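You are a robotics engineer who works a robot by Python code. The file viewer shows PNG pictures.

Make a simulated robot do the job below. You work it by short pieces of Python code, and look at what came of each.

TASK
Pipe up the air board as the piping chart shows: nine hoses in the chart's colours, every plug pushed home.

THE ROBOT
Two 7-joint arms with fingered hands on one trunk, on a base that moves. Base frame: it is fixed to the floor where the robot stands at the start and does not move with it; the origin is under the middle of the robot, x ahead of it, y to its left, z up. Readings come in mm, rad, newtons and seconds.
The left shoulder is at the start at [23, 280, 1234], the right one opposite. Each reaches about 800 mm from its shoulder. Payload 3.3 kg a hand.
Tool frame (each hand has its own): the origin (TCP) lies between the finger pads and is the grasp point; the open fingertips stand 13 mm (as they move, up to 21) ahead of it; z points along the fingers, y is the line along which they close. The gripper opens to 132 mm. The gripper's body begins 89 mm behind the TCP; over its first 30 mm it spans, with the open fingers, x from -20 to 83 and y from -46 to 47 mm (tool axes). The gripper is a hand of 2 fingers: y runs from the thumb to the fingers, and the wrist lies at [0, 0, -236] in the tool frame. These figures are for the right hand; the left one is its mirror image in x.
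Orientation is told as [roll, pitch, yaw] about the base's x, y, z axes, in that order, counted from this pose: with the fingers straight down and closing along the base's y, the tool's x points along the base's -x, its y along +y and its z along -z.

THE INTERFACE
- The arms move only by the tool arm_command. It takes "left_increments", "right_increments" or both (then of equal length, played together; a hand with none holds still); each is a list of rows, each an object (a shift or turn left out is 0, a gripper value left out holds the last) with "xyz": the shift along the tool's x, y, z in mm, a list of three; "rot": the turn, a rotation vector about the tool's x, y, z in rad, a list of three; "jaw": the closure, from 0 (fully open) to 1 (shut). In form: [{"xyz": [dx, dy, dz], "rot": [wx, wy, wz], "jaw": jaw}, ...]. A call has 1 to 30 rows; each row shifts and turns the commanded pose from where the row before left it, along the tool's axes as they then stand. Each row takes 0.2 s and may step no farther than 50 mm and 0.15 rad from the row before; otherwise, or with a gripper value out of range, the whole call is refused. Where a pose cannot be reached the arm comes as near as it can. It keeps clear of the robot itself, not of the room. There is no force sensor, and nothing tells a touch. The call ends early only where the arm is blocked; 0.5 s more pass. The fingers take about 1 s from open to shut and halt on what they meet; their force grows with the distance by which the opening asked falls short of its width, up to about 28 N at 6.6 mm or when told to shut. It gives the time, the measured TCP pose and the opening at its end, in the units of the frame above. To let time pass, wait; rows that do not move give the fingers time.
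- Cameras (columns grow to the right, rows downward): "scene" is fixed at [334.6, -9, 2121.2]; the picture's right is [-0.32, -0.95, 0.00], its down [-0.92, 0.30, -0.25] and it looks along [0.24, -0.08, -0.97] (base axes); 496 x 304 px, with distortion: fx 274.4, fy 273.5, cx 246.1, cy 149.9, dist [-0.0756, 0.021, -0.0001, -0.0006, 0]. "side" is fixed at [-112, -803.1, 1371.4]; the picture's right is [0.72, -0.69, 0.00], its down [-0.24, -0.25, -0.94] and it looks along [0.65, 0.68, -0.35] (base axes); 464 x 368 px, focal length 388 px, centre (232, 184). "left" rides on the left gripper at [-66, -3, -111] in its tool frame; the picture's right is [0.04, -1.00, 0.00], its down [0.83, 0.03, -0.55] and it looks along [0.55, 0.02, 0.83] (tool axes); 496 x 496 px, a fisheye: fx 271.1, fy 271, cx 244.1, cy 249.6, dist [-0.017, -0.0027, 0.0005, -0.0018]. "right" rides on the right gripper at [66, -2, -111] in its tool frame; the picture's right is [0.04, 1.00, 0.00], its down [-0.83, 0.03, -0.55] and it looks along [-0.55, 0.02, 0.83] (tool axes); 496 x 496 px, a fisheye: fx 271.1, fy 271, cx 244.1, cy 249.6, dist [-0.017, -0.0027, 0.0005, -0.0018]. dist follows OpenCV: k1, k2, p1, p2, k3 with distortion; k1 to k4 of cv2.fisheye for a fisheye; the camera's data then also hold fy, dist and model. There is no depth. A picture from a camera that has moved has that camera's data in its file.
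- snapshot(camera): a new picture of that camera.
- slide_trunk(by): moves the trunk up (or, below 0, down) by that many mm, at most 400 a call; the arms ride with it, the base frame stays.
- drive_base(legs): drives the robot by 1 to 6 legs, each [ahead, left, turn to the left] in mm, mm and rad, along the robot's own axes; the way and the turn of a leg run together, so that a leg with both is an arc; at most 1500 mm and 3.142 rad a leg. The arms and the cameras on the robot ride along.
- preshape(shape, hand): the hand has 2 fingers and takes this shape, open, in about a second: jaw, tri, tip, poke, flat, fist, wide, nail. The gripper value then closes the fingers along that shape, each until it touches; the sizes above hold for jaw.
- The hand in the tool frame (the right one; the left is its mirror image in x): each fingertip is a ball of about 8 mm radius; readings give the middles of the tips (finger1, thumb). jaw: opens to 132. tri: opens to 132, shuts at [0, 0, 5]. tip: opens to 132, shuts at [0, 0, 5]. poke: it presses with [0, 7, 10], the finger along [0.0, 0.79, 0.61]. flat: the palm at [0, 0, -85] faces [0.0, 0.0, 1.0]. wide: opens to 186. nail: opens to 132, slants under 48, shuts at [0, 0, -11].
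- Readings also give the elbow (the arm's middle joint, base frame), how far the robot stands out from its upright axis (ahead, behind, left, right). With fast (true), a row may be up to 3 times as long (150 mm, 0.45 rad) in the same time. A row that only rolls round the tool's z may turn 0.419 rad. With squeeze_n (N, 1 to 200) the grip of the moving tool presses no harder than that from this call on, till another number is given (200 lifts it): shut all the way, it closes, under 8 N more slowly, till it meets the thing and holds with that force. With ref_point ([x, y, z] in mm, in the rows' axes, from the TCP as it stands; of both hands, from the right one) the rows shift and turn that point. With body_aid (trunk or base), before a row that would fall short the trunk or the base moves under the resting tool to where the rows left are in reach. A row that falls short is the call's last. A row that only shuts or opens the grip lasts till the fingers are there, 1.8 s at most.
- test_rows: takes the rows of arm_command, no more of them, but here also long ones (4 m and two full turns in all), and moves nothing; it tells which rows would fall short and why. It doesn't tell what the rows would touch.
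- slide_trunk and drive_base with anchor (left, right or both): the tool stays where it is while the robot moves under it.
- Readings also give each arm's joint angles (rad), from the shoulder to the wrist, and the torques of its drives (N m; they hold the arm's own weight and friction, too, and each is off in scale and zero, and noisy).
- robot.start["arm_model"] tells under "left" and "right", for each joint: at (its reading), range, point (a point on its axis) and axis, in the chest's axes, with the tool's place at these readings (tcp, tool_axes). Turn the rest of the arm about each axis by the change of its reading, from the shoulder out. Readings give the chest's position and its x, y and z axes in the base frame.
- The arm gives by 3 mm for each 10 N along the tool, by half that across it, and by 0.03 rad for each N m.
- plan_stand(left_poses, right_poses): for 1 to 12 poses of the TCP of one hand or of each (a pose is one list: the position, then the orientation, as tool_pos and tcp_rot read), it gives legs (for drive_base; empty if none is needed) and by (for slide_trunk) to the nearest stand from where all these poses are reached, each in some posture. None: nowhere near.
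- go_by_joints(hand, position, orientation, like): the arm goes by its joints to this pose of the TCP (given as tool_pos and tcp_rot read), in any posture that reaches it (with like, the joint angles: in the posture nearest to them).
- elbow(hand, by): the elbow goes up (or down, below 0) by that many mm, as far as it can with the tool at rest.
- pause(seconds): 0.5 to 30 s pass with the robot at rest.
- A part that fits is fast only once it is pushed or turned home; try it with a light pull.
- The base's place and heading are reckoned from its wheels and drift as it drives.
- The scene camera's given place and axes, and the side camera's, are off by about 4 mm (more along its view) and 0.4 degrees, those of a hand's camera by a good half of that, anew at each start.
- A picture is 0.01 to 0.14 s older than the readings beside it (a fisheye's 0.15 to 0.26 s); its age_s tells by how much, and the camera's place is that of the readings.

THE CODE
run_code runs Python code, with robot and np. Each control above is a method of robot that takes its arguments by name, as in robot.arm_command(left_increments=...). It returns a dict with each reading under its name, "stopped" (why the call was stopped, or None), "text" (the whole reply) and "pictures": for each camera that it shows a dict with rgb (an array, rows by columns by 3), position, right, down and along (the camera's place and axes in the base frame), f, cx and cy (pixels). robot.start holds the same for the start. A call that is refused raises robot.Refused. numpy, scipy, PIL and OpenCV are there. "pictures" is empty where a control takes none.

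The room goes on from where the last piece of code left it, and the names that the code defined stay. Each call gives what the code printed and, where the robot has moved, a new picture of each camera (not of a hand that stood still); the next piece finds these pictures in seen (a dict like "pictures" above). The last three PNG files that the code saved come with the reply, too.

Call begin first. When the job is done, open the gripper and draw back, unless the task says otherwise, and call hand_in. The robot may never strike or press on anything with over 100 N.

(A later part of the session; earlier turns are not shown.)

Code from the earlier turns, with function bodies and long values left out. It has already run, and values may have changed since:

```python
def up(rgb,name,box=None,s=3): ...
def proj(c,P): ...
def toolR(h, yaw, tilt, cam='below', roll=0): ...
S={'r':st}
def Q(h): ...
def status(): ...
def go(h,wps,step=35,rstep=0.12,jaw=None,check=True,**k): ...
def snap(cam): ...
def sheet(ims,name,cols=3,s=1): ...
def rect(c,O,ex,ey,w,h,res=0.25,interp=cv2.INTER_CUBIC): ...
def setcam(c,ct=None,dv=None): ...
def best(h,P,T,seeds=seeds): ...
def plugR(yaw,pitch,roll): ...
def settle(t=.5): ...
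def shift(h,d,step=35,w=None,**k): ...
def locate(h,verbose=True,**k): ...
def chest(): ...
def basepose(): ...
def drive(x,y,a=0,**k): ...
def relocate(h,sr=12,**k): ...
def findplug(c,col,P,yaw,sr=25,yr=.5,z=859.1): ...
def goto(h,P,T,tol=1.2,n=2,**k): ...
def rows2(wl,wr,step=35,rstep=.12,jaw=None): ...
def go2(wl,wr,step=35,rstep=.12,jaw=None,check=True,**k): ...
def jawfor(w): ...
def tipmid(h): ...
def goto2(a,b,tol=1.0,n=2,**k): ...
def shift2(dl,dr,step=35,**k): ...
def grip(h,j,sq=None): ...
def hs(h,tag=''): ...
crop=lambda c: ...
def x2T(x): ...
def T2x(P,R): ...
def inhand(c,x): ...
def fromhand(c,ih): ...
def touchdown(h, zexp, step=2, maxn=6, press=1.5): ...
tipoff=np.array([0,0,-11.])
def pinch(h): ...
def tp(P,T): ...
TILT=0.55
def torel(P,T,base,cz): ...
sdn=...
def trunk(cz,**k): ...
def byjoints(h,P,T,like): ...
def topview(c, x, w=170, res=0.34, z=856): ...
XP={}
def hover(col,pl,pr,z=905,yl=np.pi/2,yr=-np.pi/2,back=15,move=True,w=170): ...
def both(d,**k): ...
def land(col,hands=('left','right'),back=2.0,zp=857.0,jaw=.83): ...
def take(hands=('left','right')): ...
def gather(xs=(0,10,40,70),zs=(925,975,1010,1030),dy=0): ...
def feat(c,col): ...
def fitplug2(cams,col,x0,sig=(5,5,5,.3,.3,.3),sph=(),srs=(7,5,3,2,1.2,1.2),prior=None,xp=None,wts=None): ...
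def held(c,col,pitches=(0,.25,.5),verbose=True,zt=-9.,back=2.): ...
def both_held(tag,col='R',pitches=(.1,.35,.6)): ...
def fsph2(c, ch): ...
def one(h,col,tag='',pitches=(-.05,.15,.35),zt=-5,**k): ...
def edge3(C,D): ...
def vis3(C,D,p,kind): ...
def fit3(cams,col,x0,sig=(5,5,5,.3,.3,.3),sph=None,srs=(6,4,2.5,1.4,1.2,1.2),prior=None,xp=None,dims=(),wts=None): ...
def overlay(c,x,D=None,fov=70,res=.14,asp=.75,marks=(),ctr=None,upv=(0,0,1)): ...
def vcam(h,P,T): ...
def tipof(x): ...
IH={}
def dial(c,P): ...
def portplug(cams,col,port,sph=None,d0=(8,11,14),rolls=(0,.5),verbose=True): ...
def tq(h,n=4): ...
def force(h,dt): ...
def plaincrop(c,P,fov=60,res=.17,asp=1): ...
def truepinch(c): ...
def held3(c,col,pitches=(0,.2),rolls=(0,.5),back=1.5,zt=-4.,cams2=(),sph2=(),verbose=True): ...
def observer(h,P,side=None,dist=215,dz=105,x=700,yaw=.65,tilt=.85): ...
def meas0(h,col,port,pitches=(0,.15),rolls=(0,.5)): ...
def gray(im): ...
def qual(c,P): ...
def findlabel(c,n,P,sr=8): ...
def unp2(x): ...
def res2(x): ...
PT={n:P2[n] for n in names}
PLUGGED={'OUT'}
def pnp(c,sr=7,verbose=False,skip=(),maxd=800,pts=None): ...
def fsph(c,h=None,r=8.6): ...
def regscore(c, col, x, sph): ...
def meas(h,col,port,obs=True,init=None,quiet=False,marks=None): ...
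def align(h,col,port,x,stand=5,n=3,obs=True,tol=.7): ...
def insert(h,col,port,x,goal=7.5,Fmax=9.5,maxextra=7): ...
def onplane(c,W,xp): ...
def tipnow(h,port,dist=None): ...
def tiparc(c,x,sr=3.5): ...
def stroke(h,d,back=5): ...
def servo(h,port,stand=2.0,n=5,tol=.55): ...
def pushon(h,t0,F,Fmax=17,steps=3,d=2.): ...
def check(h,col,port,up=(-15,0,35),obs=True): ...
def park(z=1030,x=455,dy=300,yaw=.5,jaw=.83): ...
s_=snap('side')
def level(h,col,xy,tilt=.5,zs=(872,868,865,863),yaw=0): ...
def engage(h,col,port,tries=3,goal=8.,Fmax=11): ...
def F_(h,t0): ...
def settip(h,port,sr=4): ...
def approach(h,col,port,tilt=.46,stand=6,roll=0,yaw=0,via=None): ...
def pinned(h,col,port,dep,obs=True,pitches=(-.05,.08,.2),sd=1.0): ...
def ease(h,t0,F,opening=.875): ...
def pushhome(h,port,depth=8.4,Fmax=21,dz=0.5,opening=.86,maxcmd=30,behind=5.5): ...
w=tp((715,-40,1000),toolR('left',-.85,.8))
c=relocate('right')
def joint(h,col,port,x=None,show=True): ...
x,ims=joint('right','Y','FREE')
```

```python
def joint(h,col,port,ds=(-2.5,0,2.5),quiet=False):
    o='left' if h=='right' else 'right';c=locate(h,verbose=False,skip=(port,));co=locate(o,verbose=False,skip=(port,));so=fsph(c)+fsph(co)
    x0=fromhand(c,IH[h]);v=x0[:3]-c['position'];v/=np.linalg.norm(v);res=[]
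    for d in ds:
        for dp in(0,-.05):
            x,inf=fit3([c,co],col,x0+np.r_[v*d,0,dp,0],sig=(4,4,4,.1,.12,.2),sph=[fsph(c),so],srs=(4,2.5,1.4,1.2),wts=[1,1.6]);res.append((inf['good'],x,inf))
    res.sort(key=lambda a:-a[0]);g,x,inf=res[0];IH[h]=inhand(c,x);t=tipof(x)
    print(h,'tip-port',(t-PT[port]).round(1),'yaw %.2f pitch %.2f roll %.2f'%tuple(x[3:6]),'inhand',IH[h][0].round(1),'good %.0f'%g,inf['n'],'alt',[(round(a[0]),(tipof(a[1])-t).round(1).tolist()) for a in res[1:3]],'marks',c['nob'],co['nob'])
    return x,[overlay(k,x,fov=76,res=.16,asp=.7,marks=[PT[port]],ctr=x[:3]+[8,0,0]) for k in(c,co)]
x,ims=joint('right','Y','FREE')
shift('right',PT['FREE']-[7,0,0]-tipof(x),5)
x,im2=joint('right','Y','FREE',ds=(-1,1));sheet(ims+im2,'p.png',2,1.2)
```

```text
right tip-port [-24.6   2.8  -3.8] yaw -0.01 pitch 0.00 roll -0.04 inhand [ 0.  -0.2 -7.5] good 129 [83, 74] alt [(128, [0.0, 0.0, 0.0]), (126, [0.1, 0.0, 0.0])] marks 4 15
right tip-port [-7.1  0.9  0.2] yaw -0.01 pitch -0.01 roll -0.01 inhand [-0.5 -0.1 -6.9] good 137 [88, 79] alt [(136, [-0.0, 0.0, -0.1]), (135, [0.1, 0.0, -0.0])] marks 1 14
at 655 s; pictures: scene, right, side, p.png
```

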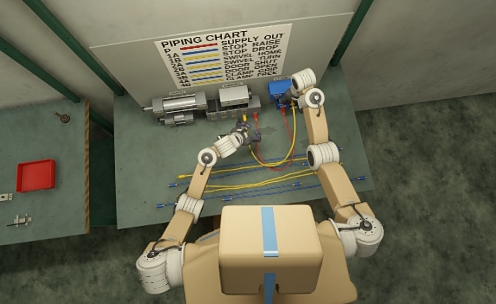

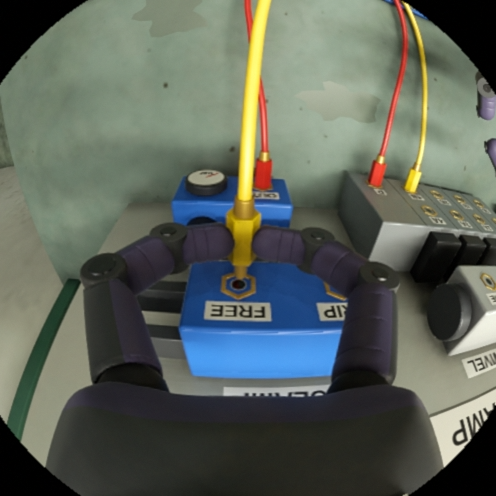

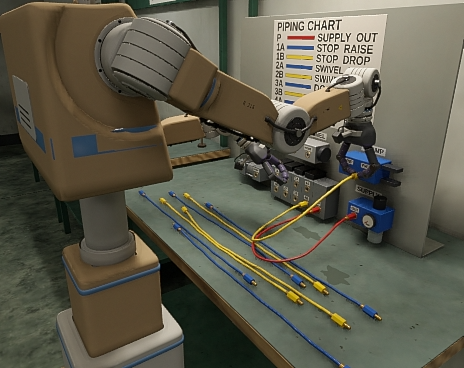

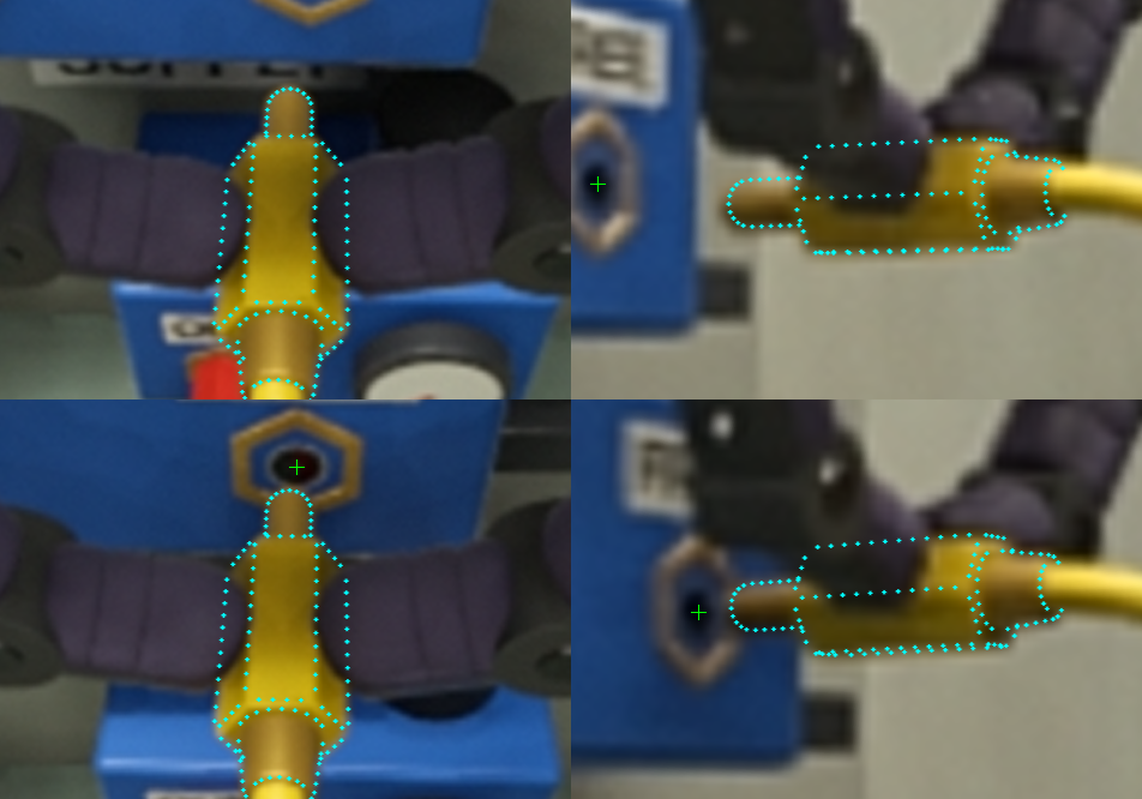

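```python
def track(h,col,port,obs=True):
    o='left' if h=='right' else 'right';c=locate(h,verbose=False,skip=(port,));cams=[c];sph=[fsph(c)]
    if obs: co=locate(o,verbose=False,skip=(port,));cams.append(co);sph.append(fsph(c)+fsph(co))
    x0=fromhand(c,IH[h]);res=[];dep=tipof(x0)[0]-PT[port][0]
    # hide what is inside the block or near the ring
    blk=[(PT[port]+[5.5,0,0],7.5)] if dep>-1 else []
    def pri(x):
        o_=[((c['tR2'].T@(x[:3]-c['tp2']))[2]-IH[h][0][2])/(1.0 if obs else .3)]
        if dep>3.5: o_+=list(((tipof(x)-plugR(*x[3:6])[:,0]*dep*.6)-PT[port])[1:]/.3)
        return np.array(o_)
    for dp in(0,.06,-.05):
        x,inf=fit3(cams,col,x0+np.r_[0,0,0,0,dp,0],sig=(3,3,3,.1,.12,.2),sph=[s+blk for s in sph],srs=(3,1.4,1.2),wts=[1,1.6],prior=pri);res.append((inf['good'],x))
    g,x=max(res,key=lambda a:a[0]);IH[h]=inhand(c,x);return x,cams,g
def feed(h,col,port,x,goal=7.3,Fmax=12,maxn=12,obs=True):
    t0=None;F=np.zeros(3);ims=[]
    for i in range(maxn):
        t=tipof(x)-PT[port];m=x[:3]-PT[port]
        if t[0]<-1 and (t[0]<-4 or np.hypot(t[1],t[2])>.7) and i<5:
            d=-(t+[2.2,0,0]);stroke(h,d*(1 if i<2 else .7),back=4 if t[0]>-4.5 else 0);t0=None
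        else:
            if t0 is None: t0=np.array(S['r'][h+'_joint torques'])
            e=t[1:] if t[0]<1.5 else m[1:];lat=np.clip(-e*.7,-2.5,2.5)*(np.abs(e)>.4)
            shift(h,[2.3 if (F[0]<5 or np.abs(e).max()<1.5) else 0,*lat],1.2)
        x,cams,g=track(h,col,port,obs);F=F_(h,t0) if t0 is not None else np.zeros(3);t=tipof(x)-PT[port]
        print(' tip',t.round(1),'mid',(x[:3]-PT[port])[1:].round(1),'yaw %.2f pitch %.2f'%(x[3],x[4]),'ih',IH[h][0].round(1),'g %.0f'%g,'F',F.round(1),'w',S['r'][h+'_gripper_width'])
        if t[0]>goal or F[0]>Fmax or (F[0]>7 and t[0]<2): break
    return x,t0,F,[overlay(k,x,fov=76,res=.16,asp=.7,marks=[PT[port]],ctr=x[:3]+[8,0,0]) for k in cams]
x,t0,F,ims=feed('right','Y','FREE',x);sheet(ims,'p.png',2,1.2)
```

```text
tip [-1.8  1.1 -1.5] mid [ 1.1 -0.8] yaw -0.00 pitch -0.03 ih [-0.6 -0.  -6.7] g 108 F [0. 0. 0.] w 5.9
 tip [-1.6  0.2  0.5] mid [0.2 1.1] yaw -0.00 pitch -0.02 ih [-0.4 -0.1 -7.1] g 114 F [0. 0. 0.] w 5.9
 tip [ 1.2 -0.9 -0.7] mid [-0.7  0.1] yaw -0.00 pitch -0.03 ih [-0.2 -0.1 -7.3] g 117 F [-0.1 -0.   0.2] w 5.9
 tip [ 1.6 -0.3  0.2] mid [-0.2  1.1] yaw -0.00 pitch -0.03 ih [-0.5 -0.1 -6.8] g 123 F [ 0.9 -1.8  0.7] w 6.0
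 tip [ 4.2 -0.  -0.4] mid [-0.   0.4] yaw -0.00 pitch -0.03 ih [ 0.  -0.  -7.8] g 116 F [ 2.  -1.1  1. ] w 5.2
 tip [ 6.7  0.1 -0.2] mid [0.2 0.8] yaw -0.00 pitch -0.04 ih [-0.4 -0.  -6.6] g 120 F [1.4 0.7 2.9] w 5.1
 tip [ 7.2  0.  -0.3] mid [0.  0.6] yaw -0.00 pitch -0.03 ih [-0.3  0.  -6.7] g 124 F [ 3.7 -0.9  0.7] w 5.2
 tip [ 8.9 -0.  -0.7] mid [ 0.1 -0.1] yaw -0.01 pitch -0.02 ih [-0.1 -0.  -6.8] g 124 F [7.6 0.4 0.1] w 5.2
at 670 s; pictures: scene, right, side, p.png
```

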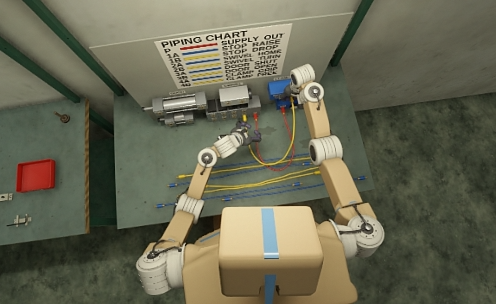

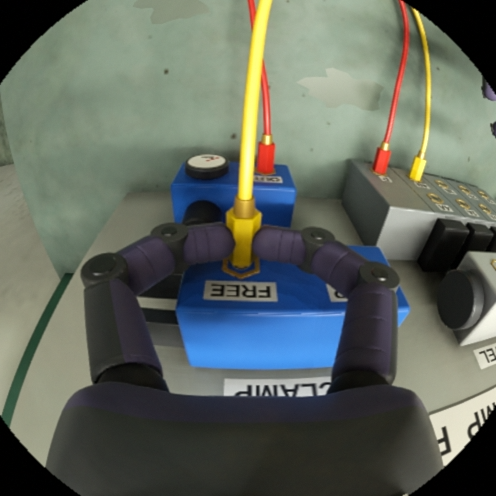

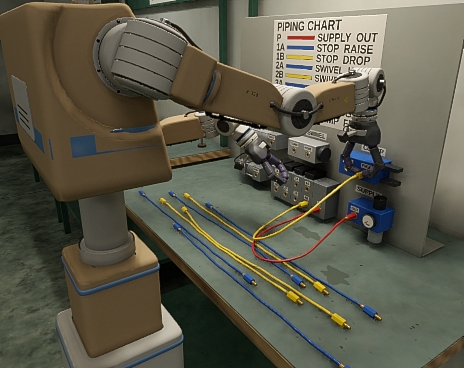

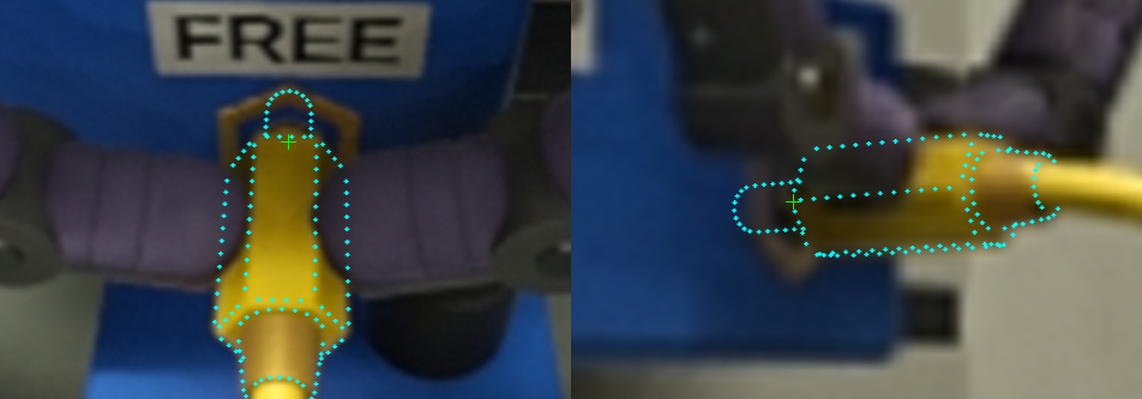

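```python
def more(h,col,port,t0,n=4,Fmax=15,obs=True):
    for i in range(n):
        x=fromhand(locate(h,verbose=False,skip=(port,)),IH[h]);e=(x[:3]-PT[port])[1:]
        r=shift(h,[2.,*(np.clip(-e*.6,-.8,.8)*(np.abs(e)>.5))],1.2);ih0=IH[h][0].copy()
        x,cams,g=track(h,col,port,obs);F=F_(h,t0);t=tipof(x)-PT[port]
        print(' tip',t.round(1),'mid',(x[:3]-PT[port])[1:].round(1),'ih',IH[h][0].round(1),'g %.0f'%g,'F',F.round(1),'w',S['r'][h+'_gripper_width'])
        if F[0]>Fmax or t[0]>12.5 or r['stopped']: break
    return x,F
x,F=more('right','Y','FREE',t0)
ease('right',t0,F);PLUGGED.add('FREE');shift('right',[-10,0,0],4)
ims=pushhome('right','FREE',min(tipof(x)[0]-PT['FREE'][0],13))
ims+=check('right','Y','FREE',up=(-15,0,35));sheet(ims,'p.png',5)
```

```text
tip [ 9.4  0.  -0.9] mid [ 0.1 -0.2] ih [-0.1  0.1 -6.7] g 116 F [ 6.5 -1.4 -0.1] w 5.2
 tip [12.7 -0.4 -1.1] mid [-0.2 -0.5] ih [-0.  0. -7.] g 115 F [ 6.4 -0.8  0.2] w 5.2
 eased F [ 0.6 -3.1 -1.2]
at [-30.7   0.4  -0.2] marks 1
 cmd 4 [-31.   -0.8   0.2] F [9.  2.3 0.1] w 5.9
 cmd 6.5 [-30.8  -0.5  -0.5] F [13.2  2.1 -1.1] w 5.8
 cmd 9.0 [-30.6  -0.5  -0.1] F [15.8  4.2 -0.1] w 5.8
 cmd 10.5 [-31.2  -0.7   0.3] F [19.4  3.9 -0.2] w 5.8
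 cmd 12.0 [-31.1  -0.8   0.3] F [21.6  3.1 -0.6] w 5.8
 eased F [8.9 3.8 0.6]
FREE depth 13.8 [-13.4   0.   -0.2] [-0.    0.01 -0.01] good 111 [86, 88] alt [(86, np.float64(10.8)), (82, np.float64(13.8)), (69, np.float64(10.8))]
at 695 s; pictures: scene, right, side, p.png
```

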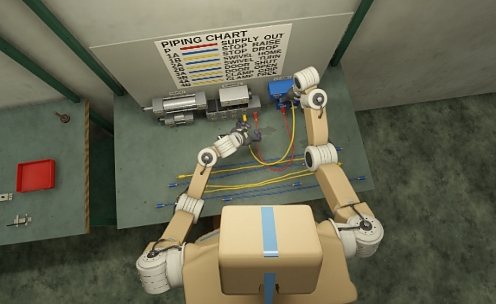

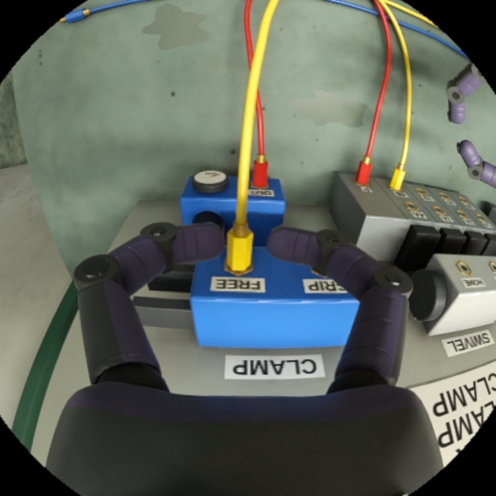

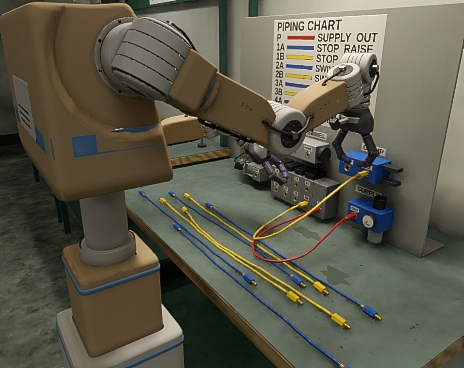

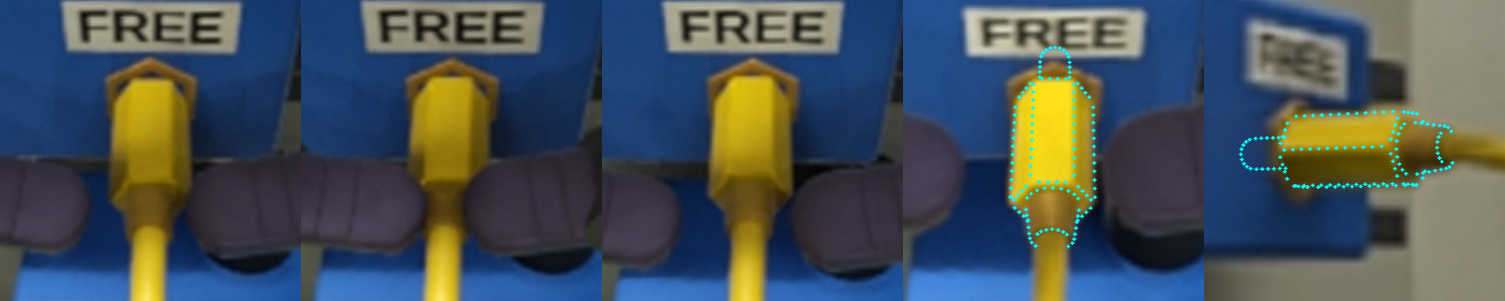

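```python
go2([tp((680,120,1050),toolR('left',-.3,.6))],[tp((740,-260,1100),toolR('right',0,.3))],step=25)
go2([tp((670,300,1060),toolR('left',.4,TILT))],[tp((680,-330,1090),toolR('right',-.4,TILT))],step=30,jaw=.83)
trunk(1400);drive(185,-115);settle();status()
s_=snap('scene');up(rect(s_,(620,30,856),(0,-1,0),(-1,0,0),1240,520,1.),'t.png',None,1)
hover('B',(602,200),(597,-432))
```

```text
Traceback (most recent call last):
  File "code95", line 2, in <module>
    go2([tp((680,120,1050),toolR('left',-.3,.6))],[tp((740,-260,1100),toolR('right',0,.3))],step=25)
    ~~~^^^^^^^^^^^^^^^^^^^^^^^^^^^^^^^^^^^^^^^^^^^^^^^^^^^^^^^^^^^^^^^^^^^^^^^^^^^^^^^^^^^^^^^^^^^^^
  File "code22", line 17, in go2
    if 'every row is in reach' not in t['text']: raise RuntimeError('test: '+t['text'])
                                                 ^^^^^^^^^^^^^^^^^^^^^^^^^^^^^^^^^^^^^^
RuntimeError: test: right hand would fall short: row 3, 4, 6, 7 (row 3: joint 6 at its end (1 is at the shoulder); short by 4.0 mm and 0.017 rad; another posture of the arm reaches the last pose; with body_aid the robot looks for a place from which the rows are in reach)
left fingertips at the last pose, as now bent (base frame): [[683.0, -14.0, 1049.0], [699.0, 17.0, 1049.0]]
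right fingertips at the last pose, as now bent (base frame): [[683.0, -369.0, 1100.0], [677.0, -404.0, 1101.0]]
at 695 s; pictures: scene, side
```

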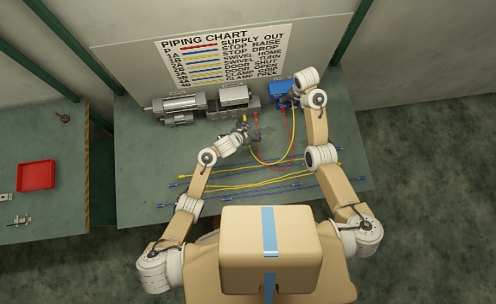

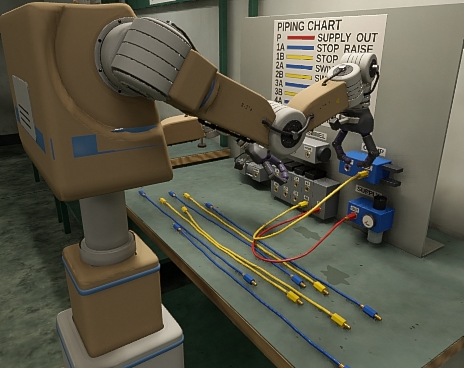

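```python
go2([tp((700,40,1030),toolR('left',-.5,.7)),tp((680,140,1050),toolR('left',-.2,.6))],[tp((775,-225,1090),toolR('right',0,.55)),tp((750,-310,1080),toolR('right',-.1,.62))],step=25)
trunk(1400,anchor='both')
go2([tp((670,300,1060),toolR('left',.4,TILT))],[tp((690,-330,1070),toolR('right',-.4,TILT))],step=30,jaw=.83)
drive(185,-115);settle();status()
s_=snap('scene');up(rect(s_,(620,30,856),(0,-1,0),(-1,0,0),1240,520,1.),'t.png',None,1)
hover('B',(602,200),(597,-432))
```

```text
t 705.6 base [ 189.806 -117.812    0.011] chest [ 190.677 -115.832 1395.7  ] out [500.0, 309.0, 466.0, 417.0]
left [ 640.8  166.3 1050.5] z [ 0.477  0.206 -0.855] y [ 0.393 -0.919 -0.002] w 21.6 q [ 1.64  0.5  -2.    1.9  -1.3  -0.61  1.81] el [ 471.  281. 1402.]
right [ 666.4 -467.9 1062.1] z [ 0.483 -0.196 -0.854] y [0.388 0.922 0.008] w 22.0 q [ 0.29  0.17  0.02  1.93 -0.22 -1.71 -0.98] el [ 318. -446. 1127.]
plug B [603.41 203.05 856.07   1.56   0.01   0.01] score 0.92 n 63 rms 0.31
plug B [ 601.63 -430.94  858.87   -1.62   -0.     -0.07] score 0.94 n 63 rms 0.34
at 709 s; pictures: scene, right, left, side, t.png, p.png
```

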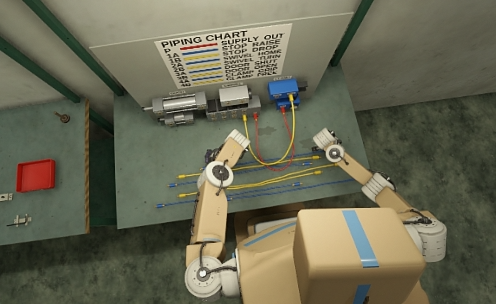

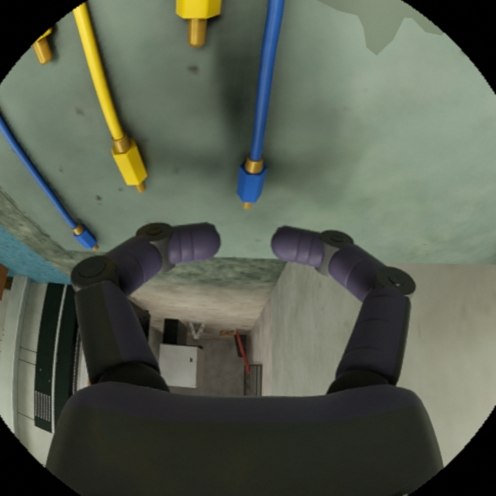

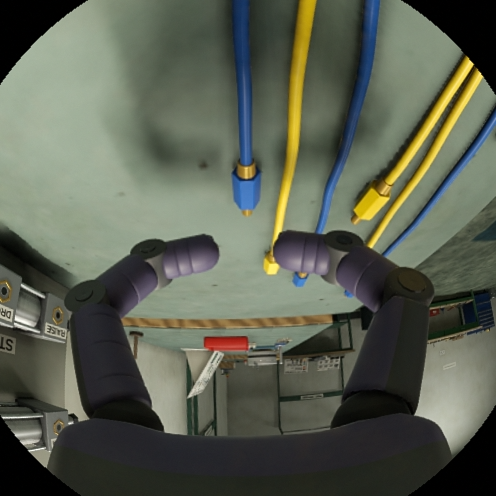

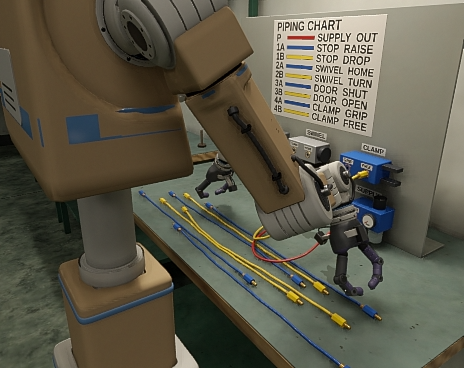

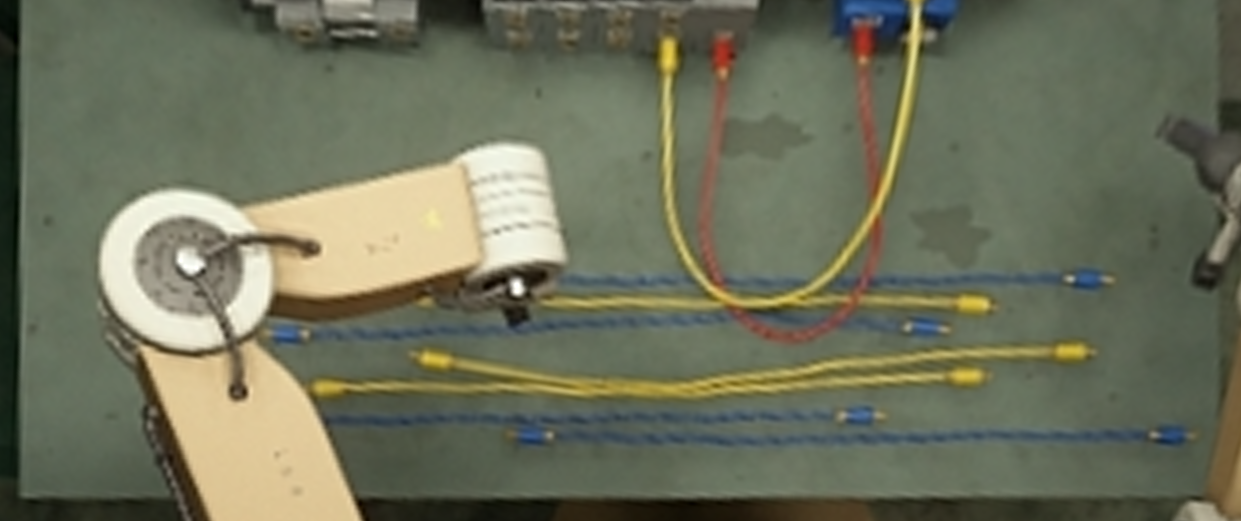

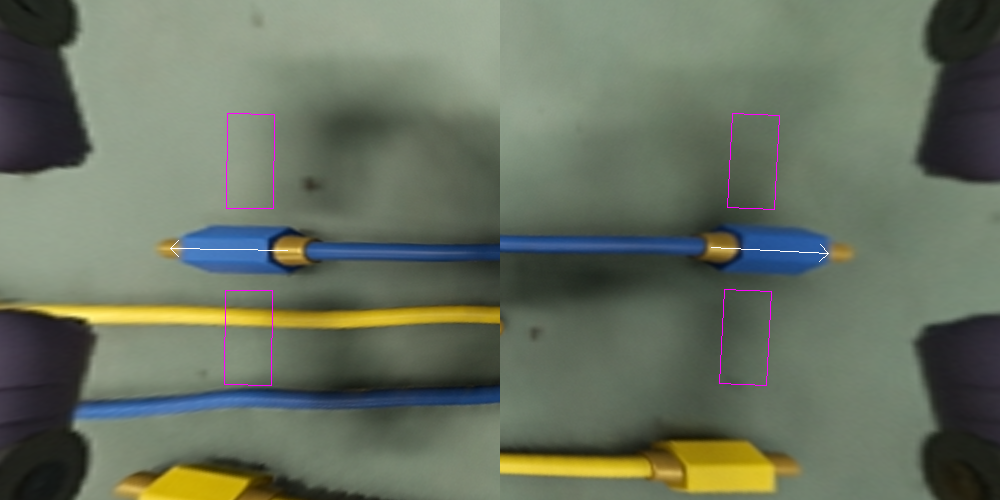

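```python
status()
def tableplug(c,col,P,yaw,sph=(),**k):
    x0,s=findplug(c,col,P,yaw,**k);v=x0[:3]-c['position'];v[2]=0;v/=np.linalg.norm(v);res=[]
    for d in(0,-3):
        x,inf=fit3([c],col,x0+np.r_[v*d,0,0,0],sig=(4,4,.004,.15,.004,.1),srs=(4,2.5,1.4,1.2),sph=[list(sph)]);res.append((inf['good'],x))
    g,x=max(res,key=lambda a:a[0]);print('plug',col,x.round(2),'score %.2f good %.0f'%(s,g));return x
def land(col,hands=('left','right'),back=3.0,zp=857.0,jaw=.83,tilt=None):
    T={h:toolR(h,XP[h][3],tilt or TILT) for h in hands}
    def tg(h,z):
        if h not in hands: return None
        x=XP[h];return tp((x[0]-back*np.cos(x[3]),x[1]-back*np.sin(x[3]),z),T[h])
    goto2(tg('left',880),tg('right',880),step=15,jaw=jaw,n=1)
    for h in hands:
        c=setcam(snap(h));x,inf=fit3([c],col,XP[h],sig=(3,3,.004,.1,.004,.1),srs=(4,2.5,1.4,1.2),sph=[fsph(c)])
        print(h,'refit',(x-XP[h])[:4].round(2),'good %.0f'%inf['good'])
        if inf['good']>18 and np.linalg.norm((x-XP[h])[:2])<5: XP[h]=np.r_[x[:3],XP[h][3:]]
    go2([tg('left',866)],[tg('right',866)],step=7,check=False);settle()
    go2([tg('left',zp)],[tg('right',zp)],step=3,check=False);settle()
    ims=[]
    for h in hands:
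        print(h,'pinch',pinch(h).round(1),'err',(pinch(h)-(tg(h,859.1)[0]+T[h]@tipoff)).round(1));ims.append(crop(snap(h)))
    return ims
def elbowdown(h,P,T):
    cp,cR=chest();m,q=best(h,cR.T@(P-cp),cR.T@T,seeds=sdn);print(h,'margin',m,q);return byjoints(h,P,T,q)
if Q('left')[2]<-1.4:
    go('left',[tp((600,230,1040),toolR('left',.6,TILT))])
    elbowdown('left',*tp((580,240,1040),toolR('left',.6,TILT)))
hover('B',(602,200),(600,-432));status()
```

```text
t 709.3 base [ 189.87  -117.598    0.011] chest [ 193.273 -115.58  1397.3  ] out [490.0, 309.0, 340.0, 395.0]
left [605.1 190.5 895.7] z [-0.001  0.52  -0.854] y [1.    0.003 0.001] w 21.6 q [ 1.18 -0.06 -2.13  0.61 -1.34 -0.2   2.41] el [ 467.  122. 1275.]
right [ 597.2 -422.4  896.5] z [ 0.003 -0.524 -0.851] y [ 1.     0.007 -0.001] w 22.0 q [ 0.5   0.2  -0.81  1.19  0.21 -1.77  0.4 ] el [ 363. -436. 1153.]
left margin 0.2546536871414624 [ 0.063  0.262 -0.048  2.126 -0.42  -1.752 -0.488]
plug B [603.3  199.94 859.1    1.55   0.01   0.29] score 0.91 good 53
plug B [ 601.2  -430.16  859.1    -1.62    0.     -0.19] score 0.95 good 50
t 720.2 base [ 189.87  -117.598    0.011] chest [ 192.689 -114.566 1394.7  ] out [488.0, 309.0, 385.0, 391.0]
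left [602.7 192.5 897.5] z [-0.001  0.526 -0.85 ] y [ 1.    -0.006 -0.005] w 21.3 q [ 0.53  0.17 -0.71  1.13 -0.14 -1.75  0.65] el [ 368.  193. 1157.]
right [ 602.3 -426.   895.1] z [-0.004 -0.526 -0.85 ] y [ 1.    -0.004 -0.003] w 22.0 q [ 0.52  0.19 -0.8   1.15  0.24 -1.75  0.37] el [ 367. -432. 1153.]
at 720 s; pictures: scene, right, side, p.png
```

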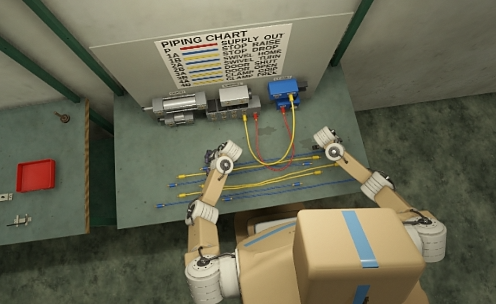

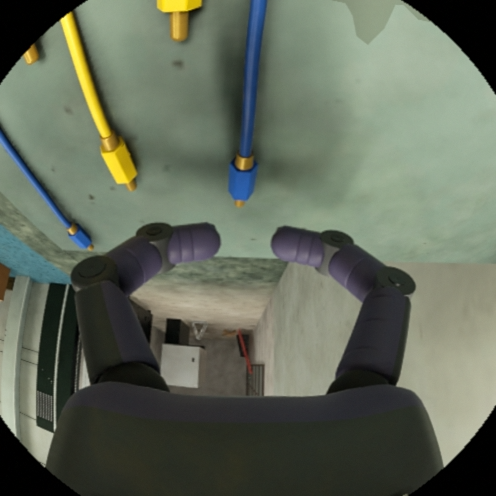

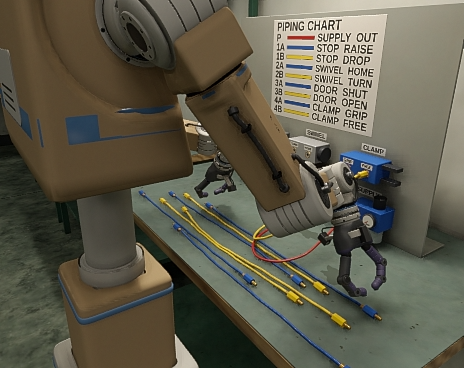

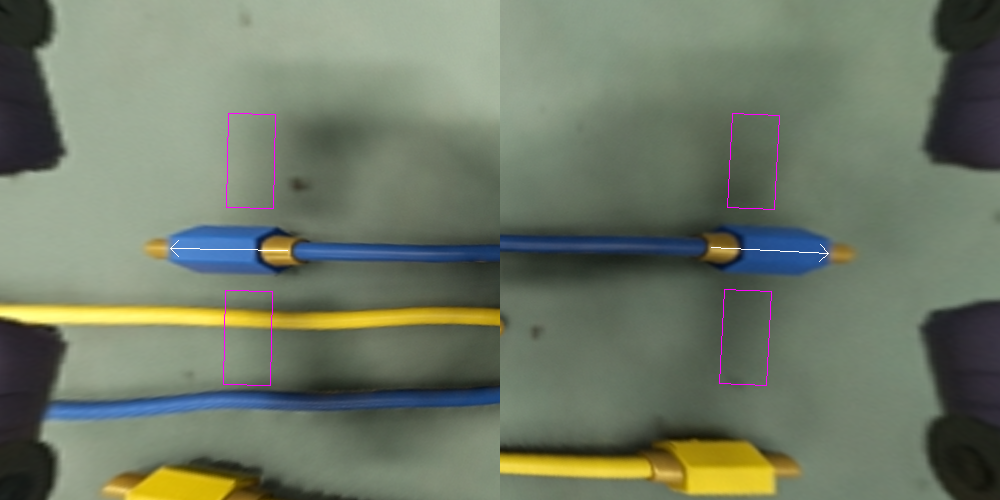

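```python
import inspect, types
names=[k for k,v in globals().items() if isinstance(v,types.FunctionType)]
status()
```

```text
t 720.2 base [ 189.87  -117.598    0.011] chest [ 192.689 -114.566 1394.7  ] out [488.0, 309.0, 385.0, 391.0]
left [602.7 192.5 897.5] z [-0.001  0.526 -0.85 ] y [ 1.    -0.006 -0.005] w 21.3 q [ 0.53  0.17 -0.71  1.13 -0.14 -1.75  0.65] el [ 368.  193. 1157.]
right [ 602.3 -426.   895.1] z [-0.004 -0.526 -0.85 ] y [ 1.    -0.004 -0.003] w 22.0 q [ 0.52  0.19 -0.8   1.15  0.24 -1.75  0.37] el [ 367. -432. 1153.]
at 720 s; pictures: none, as the robot has not moved
```

```python
hover('B',XP['left'][:2],XP['right'][:2],yl=1.55,yr=-1.62,move=False)
up(rect(snap('scene'),(620,30,856),(0,-1,0),(-1,0,0),1240,520,1.),'t.png',None,1)
```

```text
plug B [602.94 199.89 859.1    1.55   0.01  -0.35] score 0.89 good 54
plug B [ 601.11 -430.13  859.1    -1.62    0.01   -0.2 ] score 0.95 good 50
at 721 s; pictures: scene, side, p.png, t.png
```

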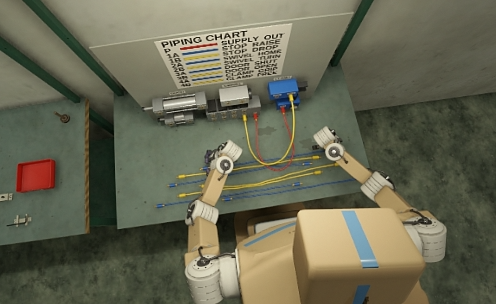

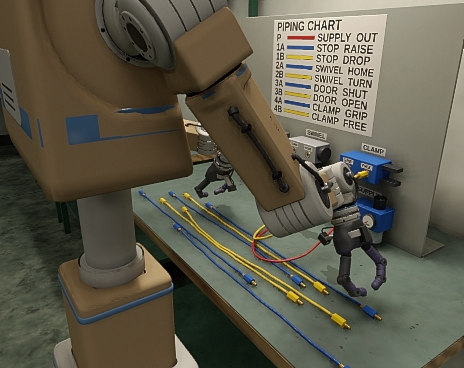

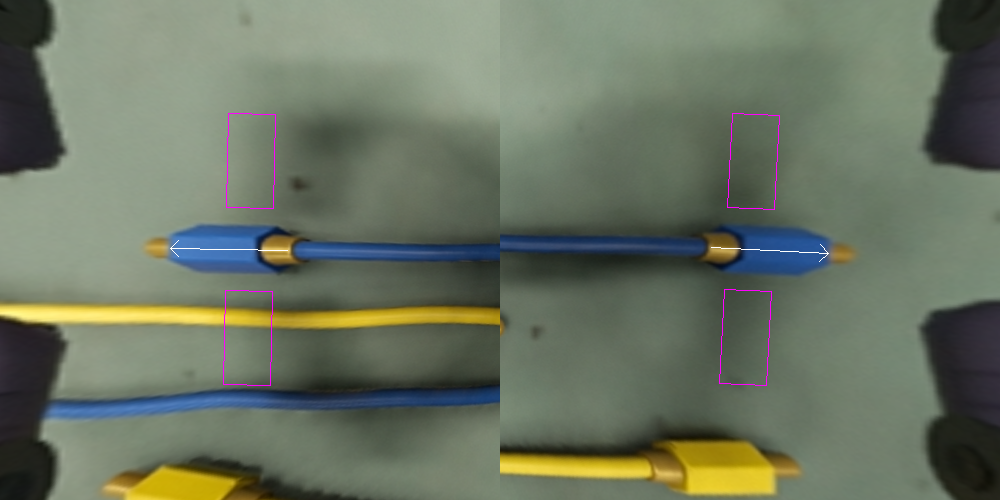

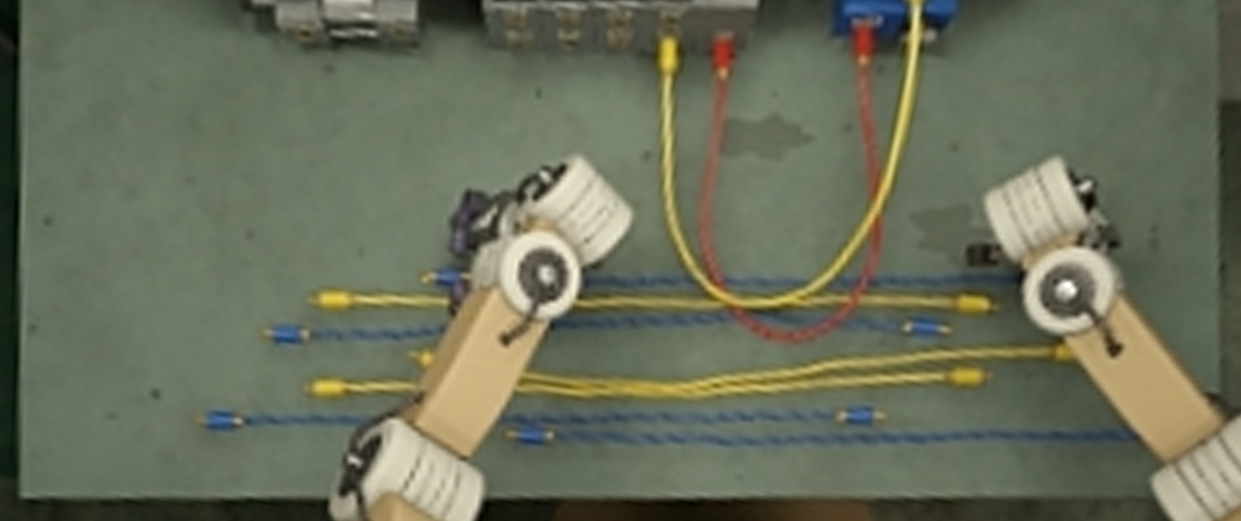

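```python
h='left';x=XP[h];T=toolR(h,x[3],TILT)
goto(h,*tp((x[0],x[1]-1,880),T),step=15,n=1)
go(h,[tp((x[0],x[1]-1,864.5),T)],step=5,check=False);settle();print(pinch(h))
ims=[crop(snap(h))]
shift(h,[26,0,0],4);settle();print(pinch(h));ims.append(crop(snap(h)))
shift(h,[-3,0,0],3);shift(h,[0,0,15],8)
hover('B',(x[0]+23,x[1]),None,yl=1.5)
sheet(ims,'a.png',2,2)
```

```text
[601.958 197.613 864.36 ]
[627.27  195.871 864.172]
plug B [621.11 200.36 859.1    1.43   0.01  -0.22] score 0.92 good 58
at 730 s; pictures: scene, left, side, p.png, a.png
```

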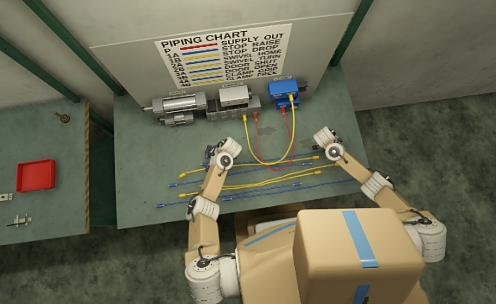

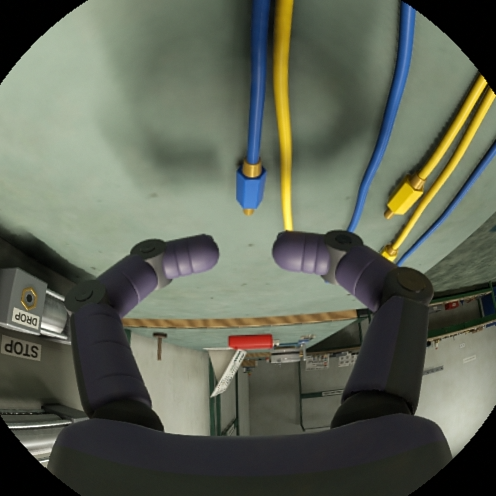

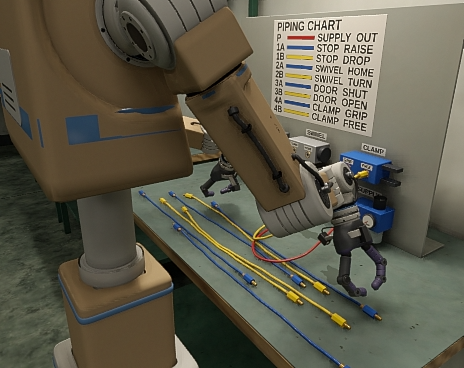

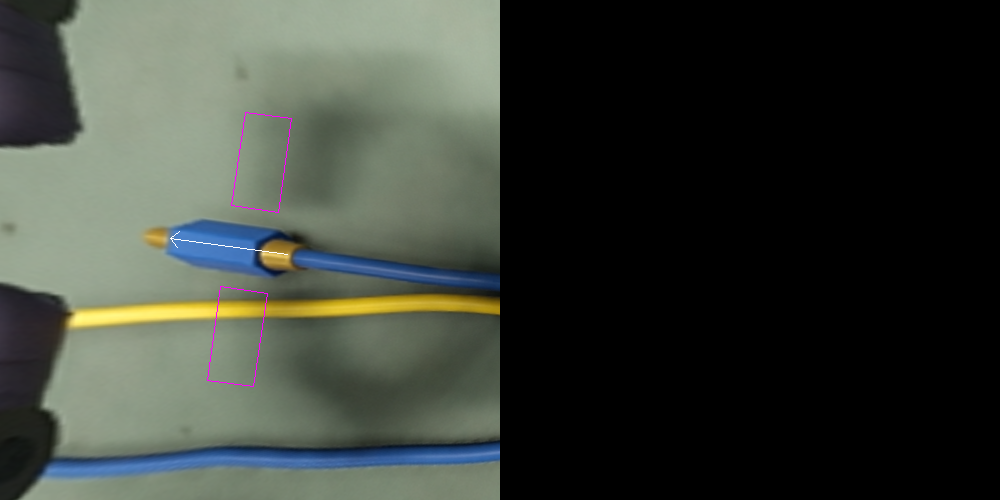

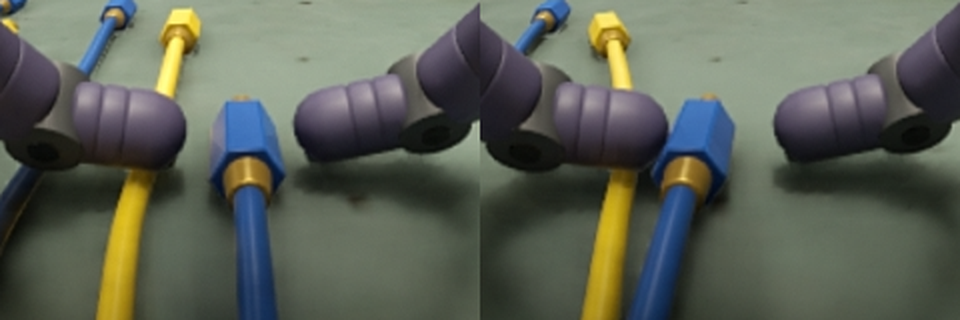

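```python
h='left';x=XP[h].copy();T=toolR(h,x[3],TILT)
goto(h,*tp((x[0],x[1]-1,880),T),step=15,n=1)
go(h,[tp((x[0],x[1]-1,868),T)],step=5,check=False);settle();print(pinch(h))
ims=[crop(snap(h))]
shift(h,[27,-3,0],4);settle();print(pinch(h));ims.append(crop(snap(h)))
shift(h,[-3,0,0],3);shift(h,[0,0,15],8)
hover('B',(x[0]+18,x[1]),None,yl=1.35)
sheet(ims,'a.png',2,2)
```

```text
[621.215 198.302 868.243]
[648.008 196.585 867.431]
plug B [641.62 193.3  859.1    1.31  -0.     0.28] score 0.93 good 52
at 739 s; pictures: scene, left, side, p.png, a.png
```

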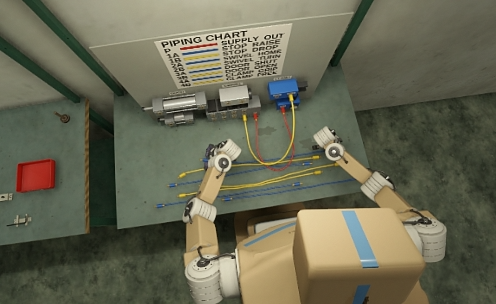

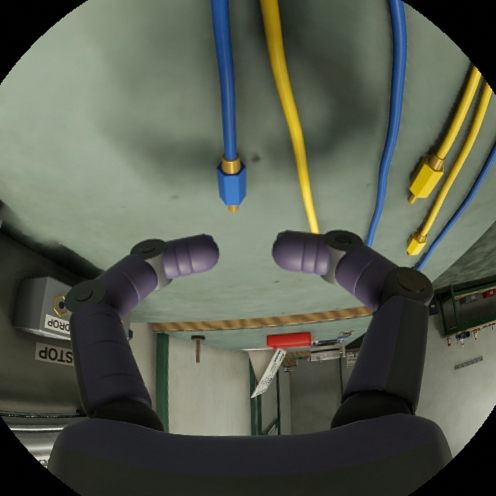

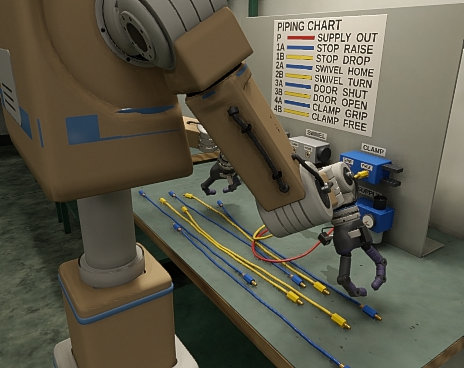

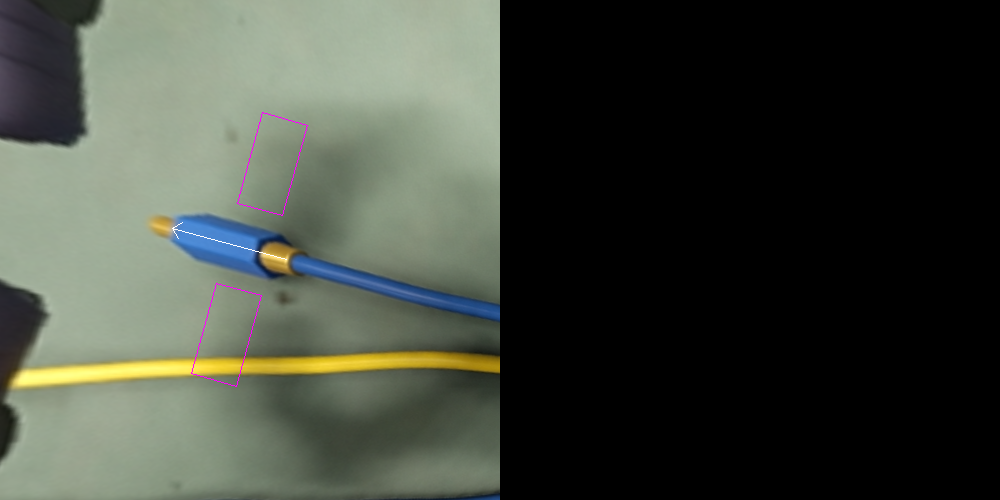

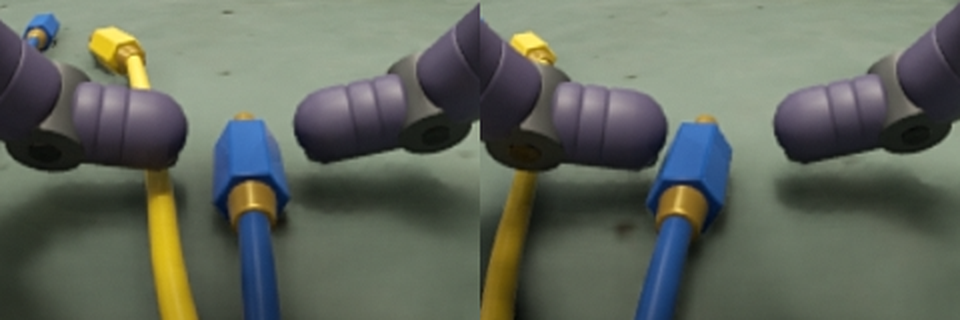

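```python
ims=land('B',back=3.5);ims+=take();sheet(ims,'a.png',2,2)
```

```text
left refit [-0.37  0.95  0.   -0.01] good 42
right refit [-0.37  1.06 -0.    0.01] good 36
left pinch [641.6 190.5 859.4] err [ 1.3 -0.3  0.3]
right pinch [ 599.8 -424.2  858.7] err [-1.1  1.3 -0.4]
landed [643.1 196.1 850. ] w 22.9 tips [[0.0, 19.2, -10.5], [-0.5, -19.1, -12.3]] d 38.3
landed [ 599.6 -430.   849.3] w 22.9 tips [[0.0, 18.9, -10.4], [0.8, -19.2, -11.5]] d 38.1
shut [642.8 194.9 849.7] w 12.9 tips [[-0.5, 11.8, -10.4], [-0.2, -15.9, -11.7]] d 27.7
shut [ 600.1 -430.2  848.5] w 13.6 tips [[0.4, 12.5, -12.3], [0.3, -14.6, -12.5]] d 27.1
lifted [642.8 195.1 873.2] w 8.5 tips [[-0.5, 11.8, -10.7], [-0.5, -15.0, -12.5]] d 26.8
lifted [ 598.5 -428.8  874.3] w 9.1 tips [[-0.1, 12.0, -11.2], [-0.1, -13.6, -11.9]] d 25.6
at 749 s; pictures: scene, right, left, side, a.png
```

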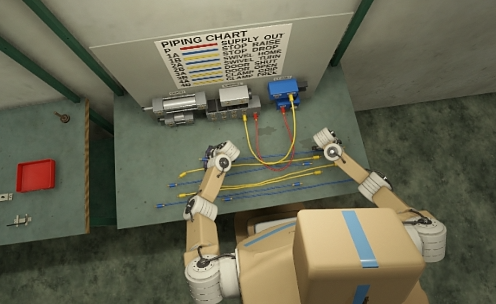

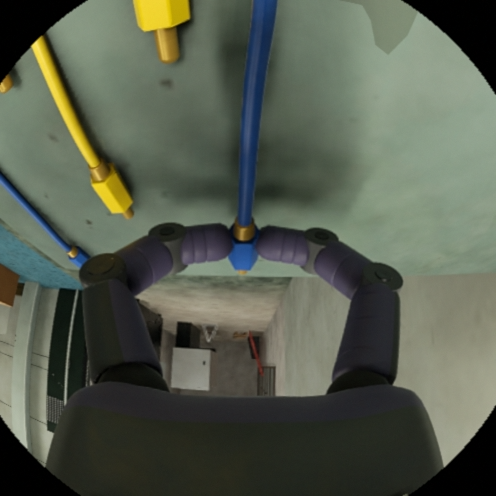

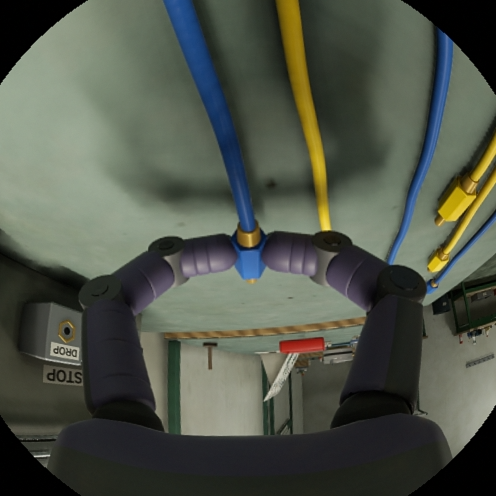

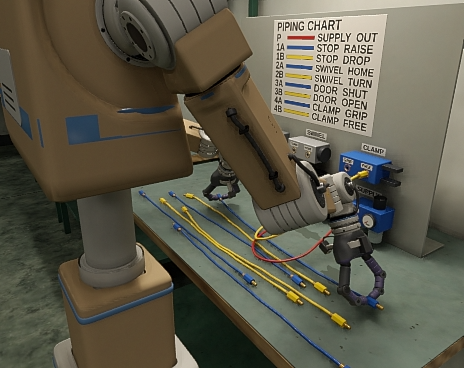

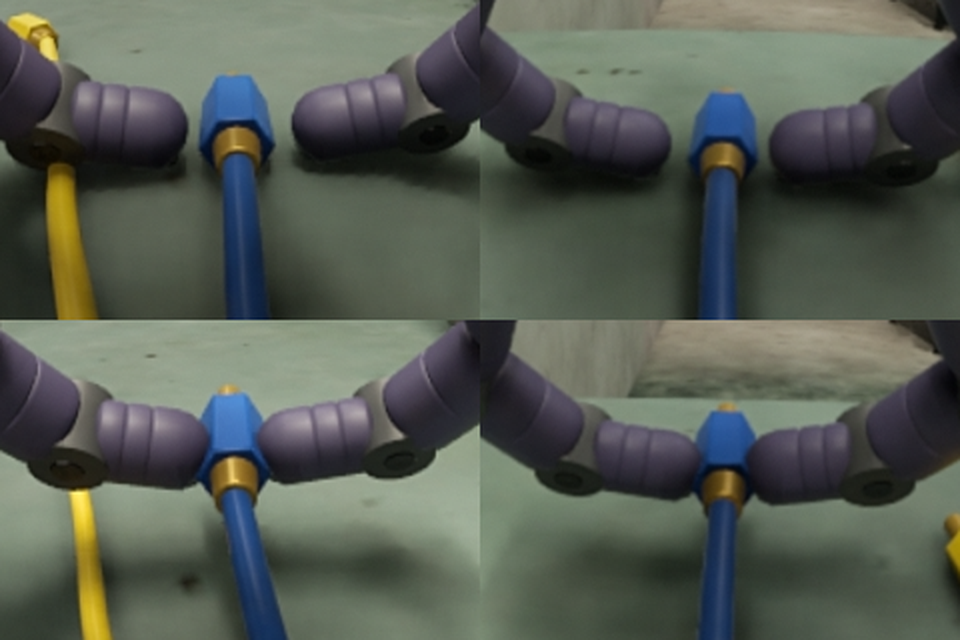

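```python
T=toolR('left',1.5,TILT)
go2([tp((602,194,893),T)],[tp((600,-424,893),toolR('right',-1.57,TILT))],step=10,check=False)
b=basepose();drive(b[0]-150,b[1],0);settle()
up(rect(snap('scene'),(620,30,856),(0,-1,0),(-1,0,0),1240,520,1.),'t.png',None,1)
hs('left');hs('right');print(pinch('left'),pinch('right'))
```

```text
[454.2 200.2 883.4] w 7.6 tips [[-0.5, 11.8, -10.7], [-0.2, -14.6, -11.2]] d 26.4
 [ 450.4 -429.5  882.2] w 8.2 tips [[-0.1, 12.0, -11.2], [0.4, -13.7, -11.6]] d 25.7
[453.772 194.493 892.789] [ 450.386 -423.761  891.589]
at 753 s; pictures: scene, right, left, side, t.png
```

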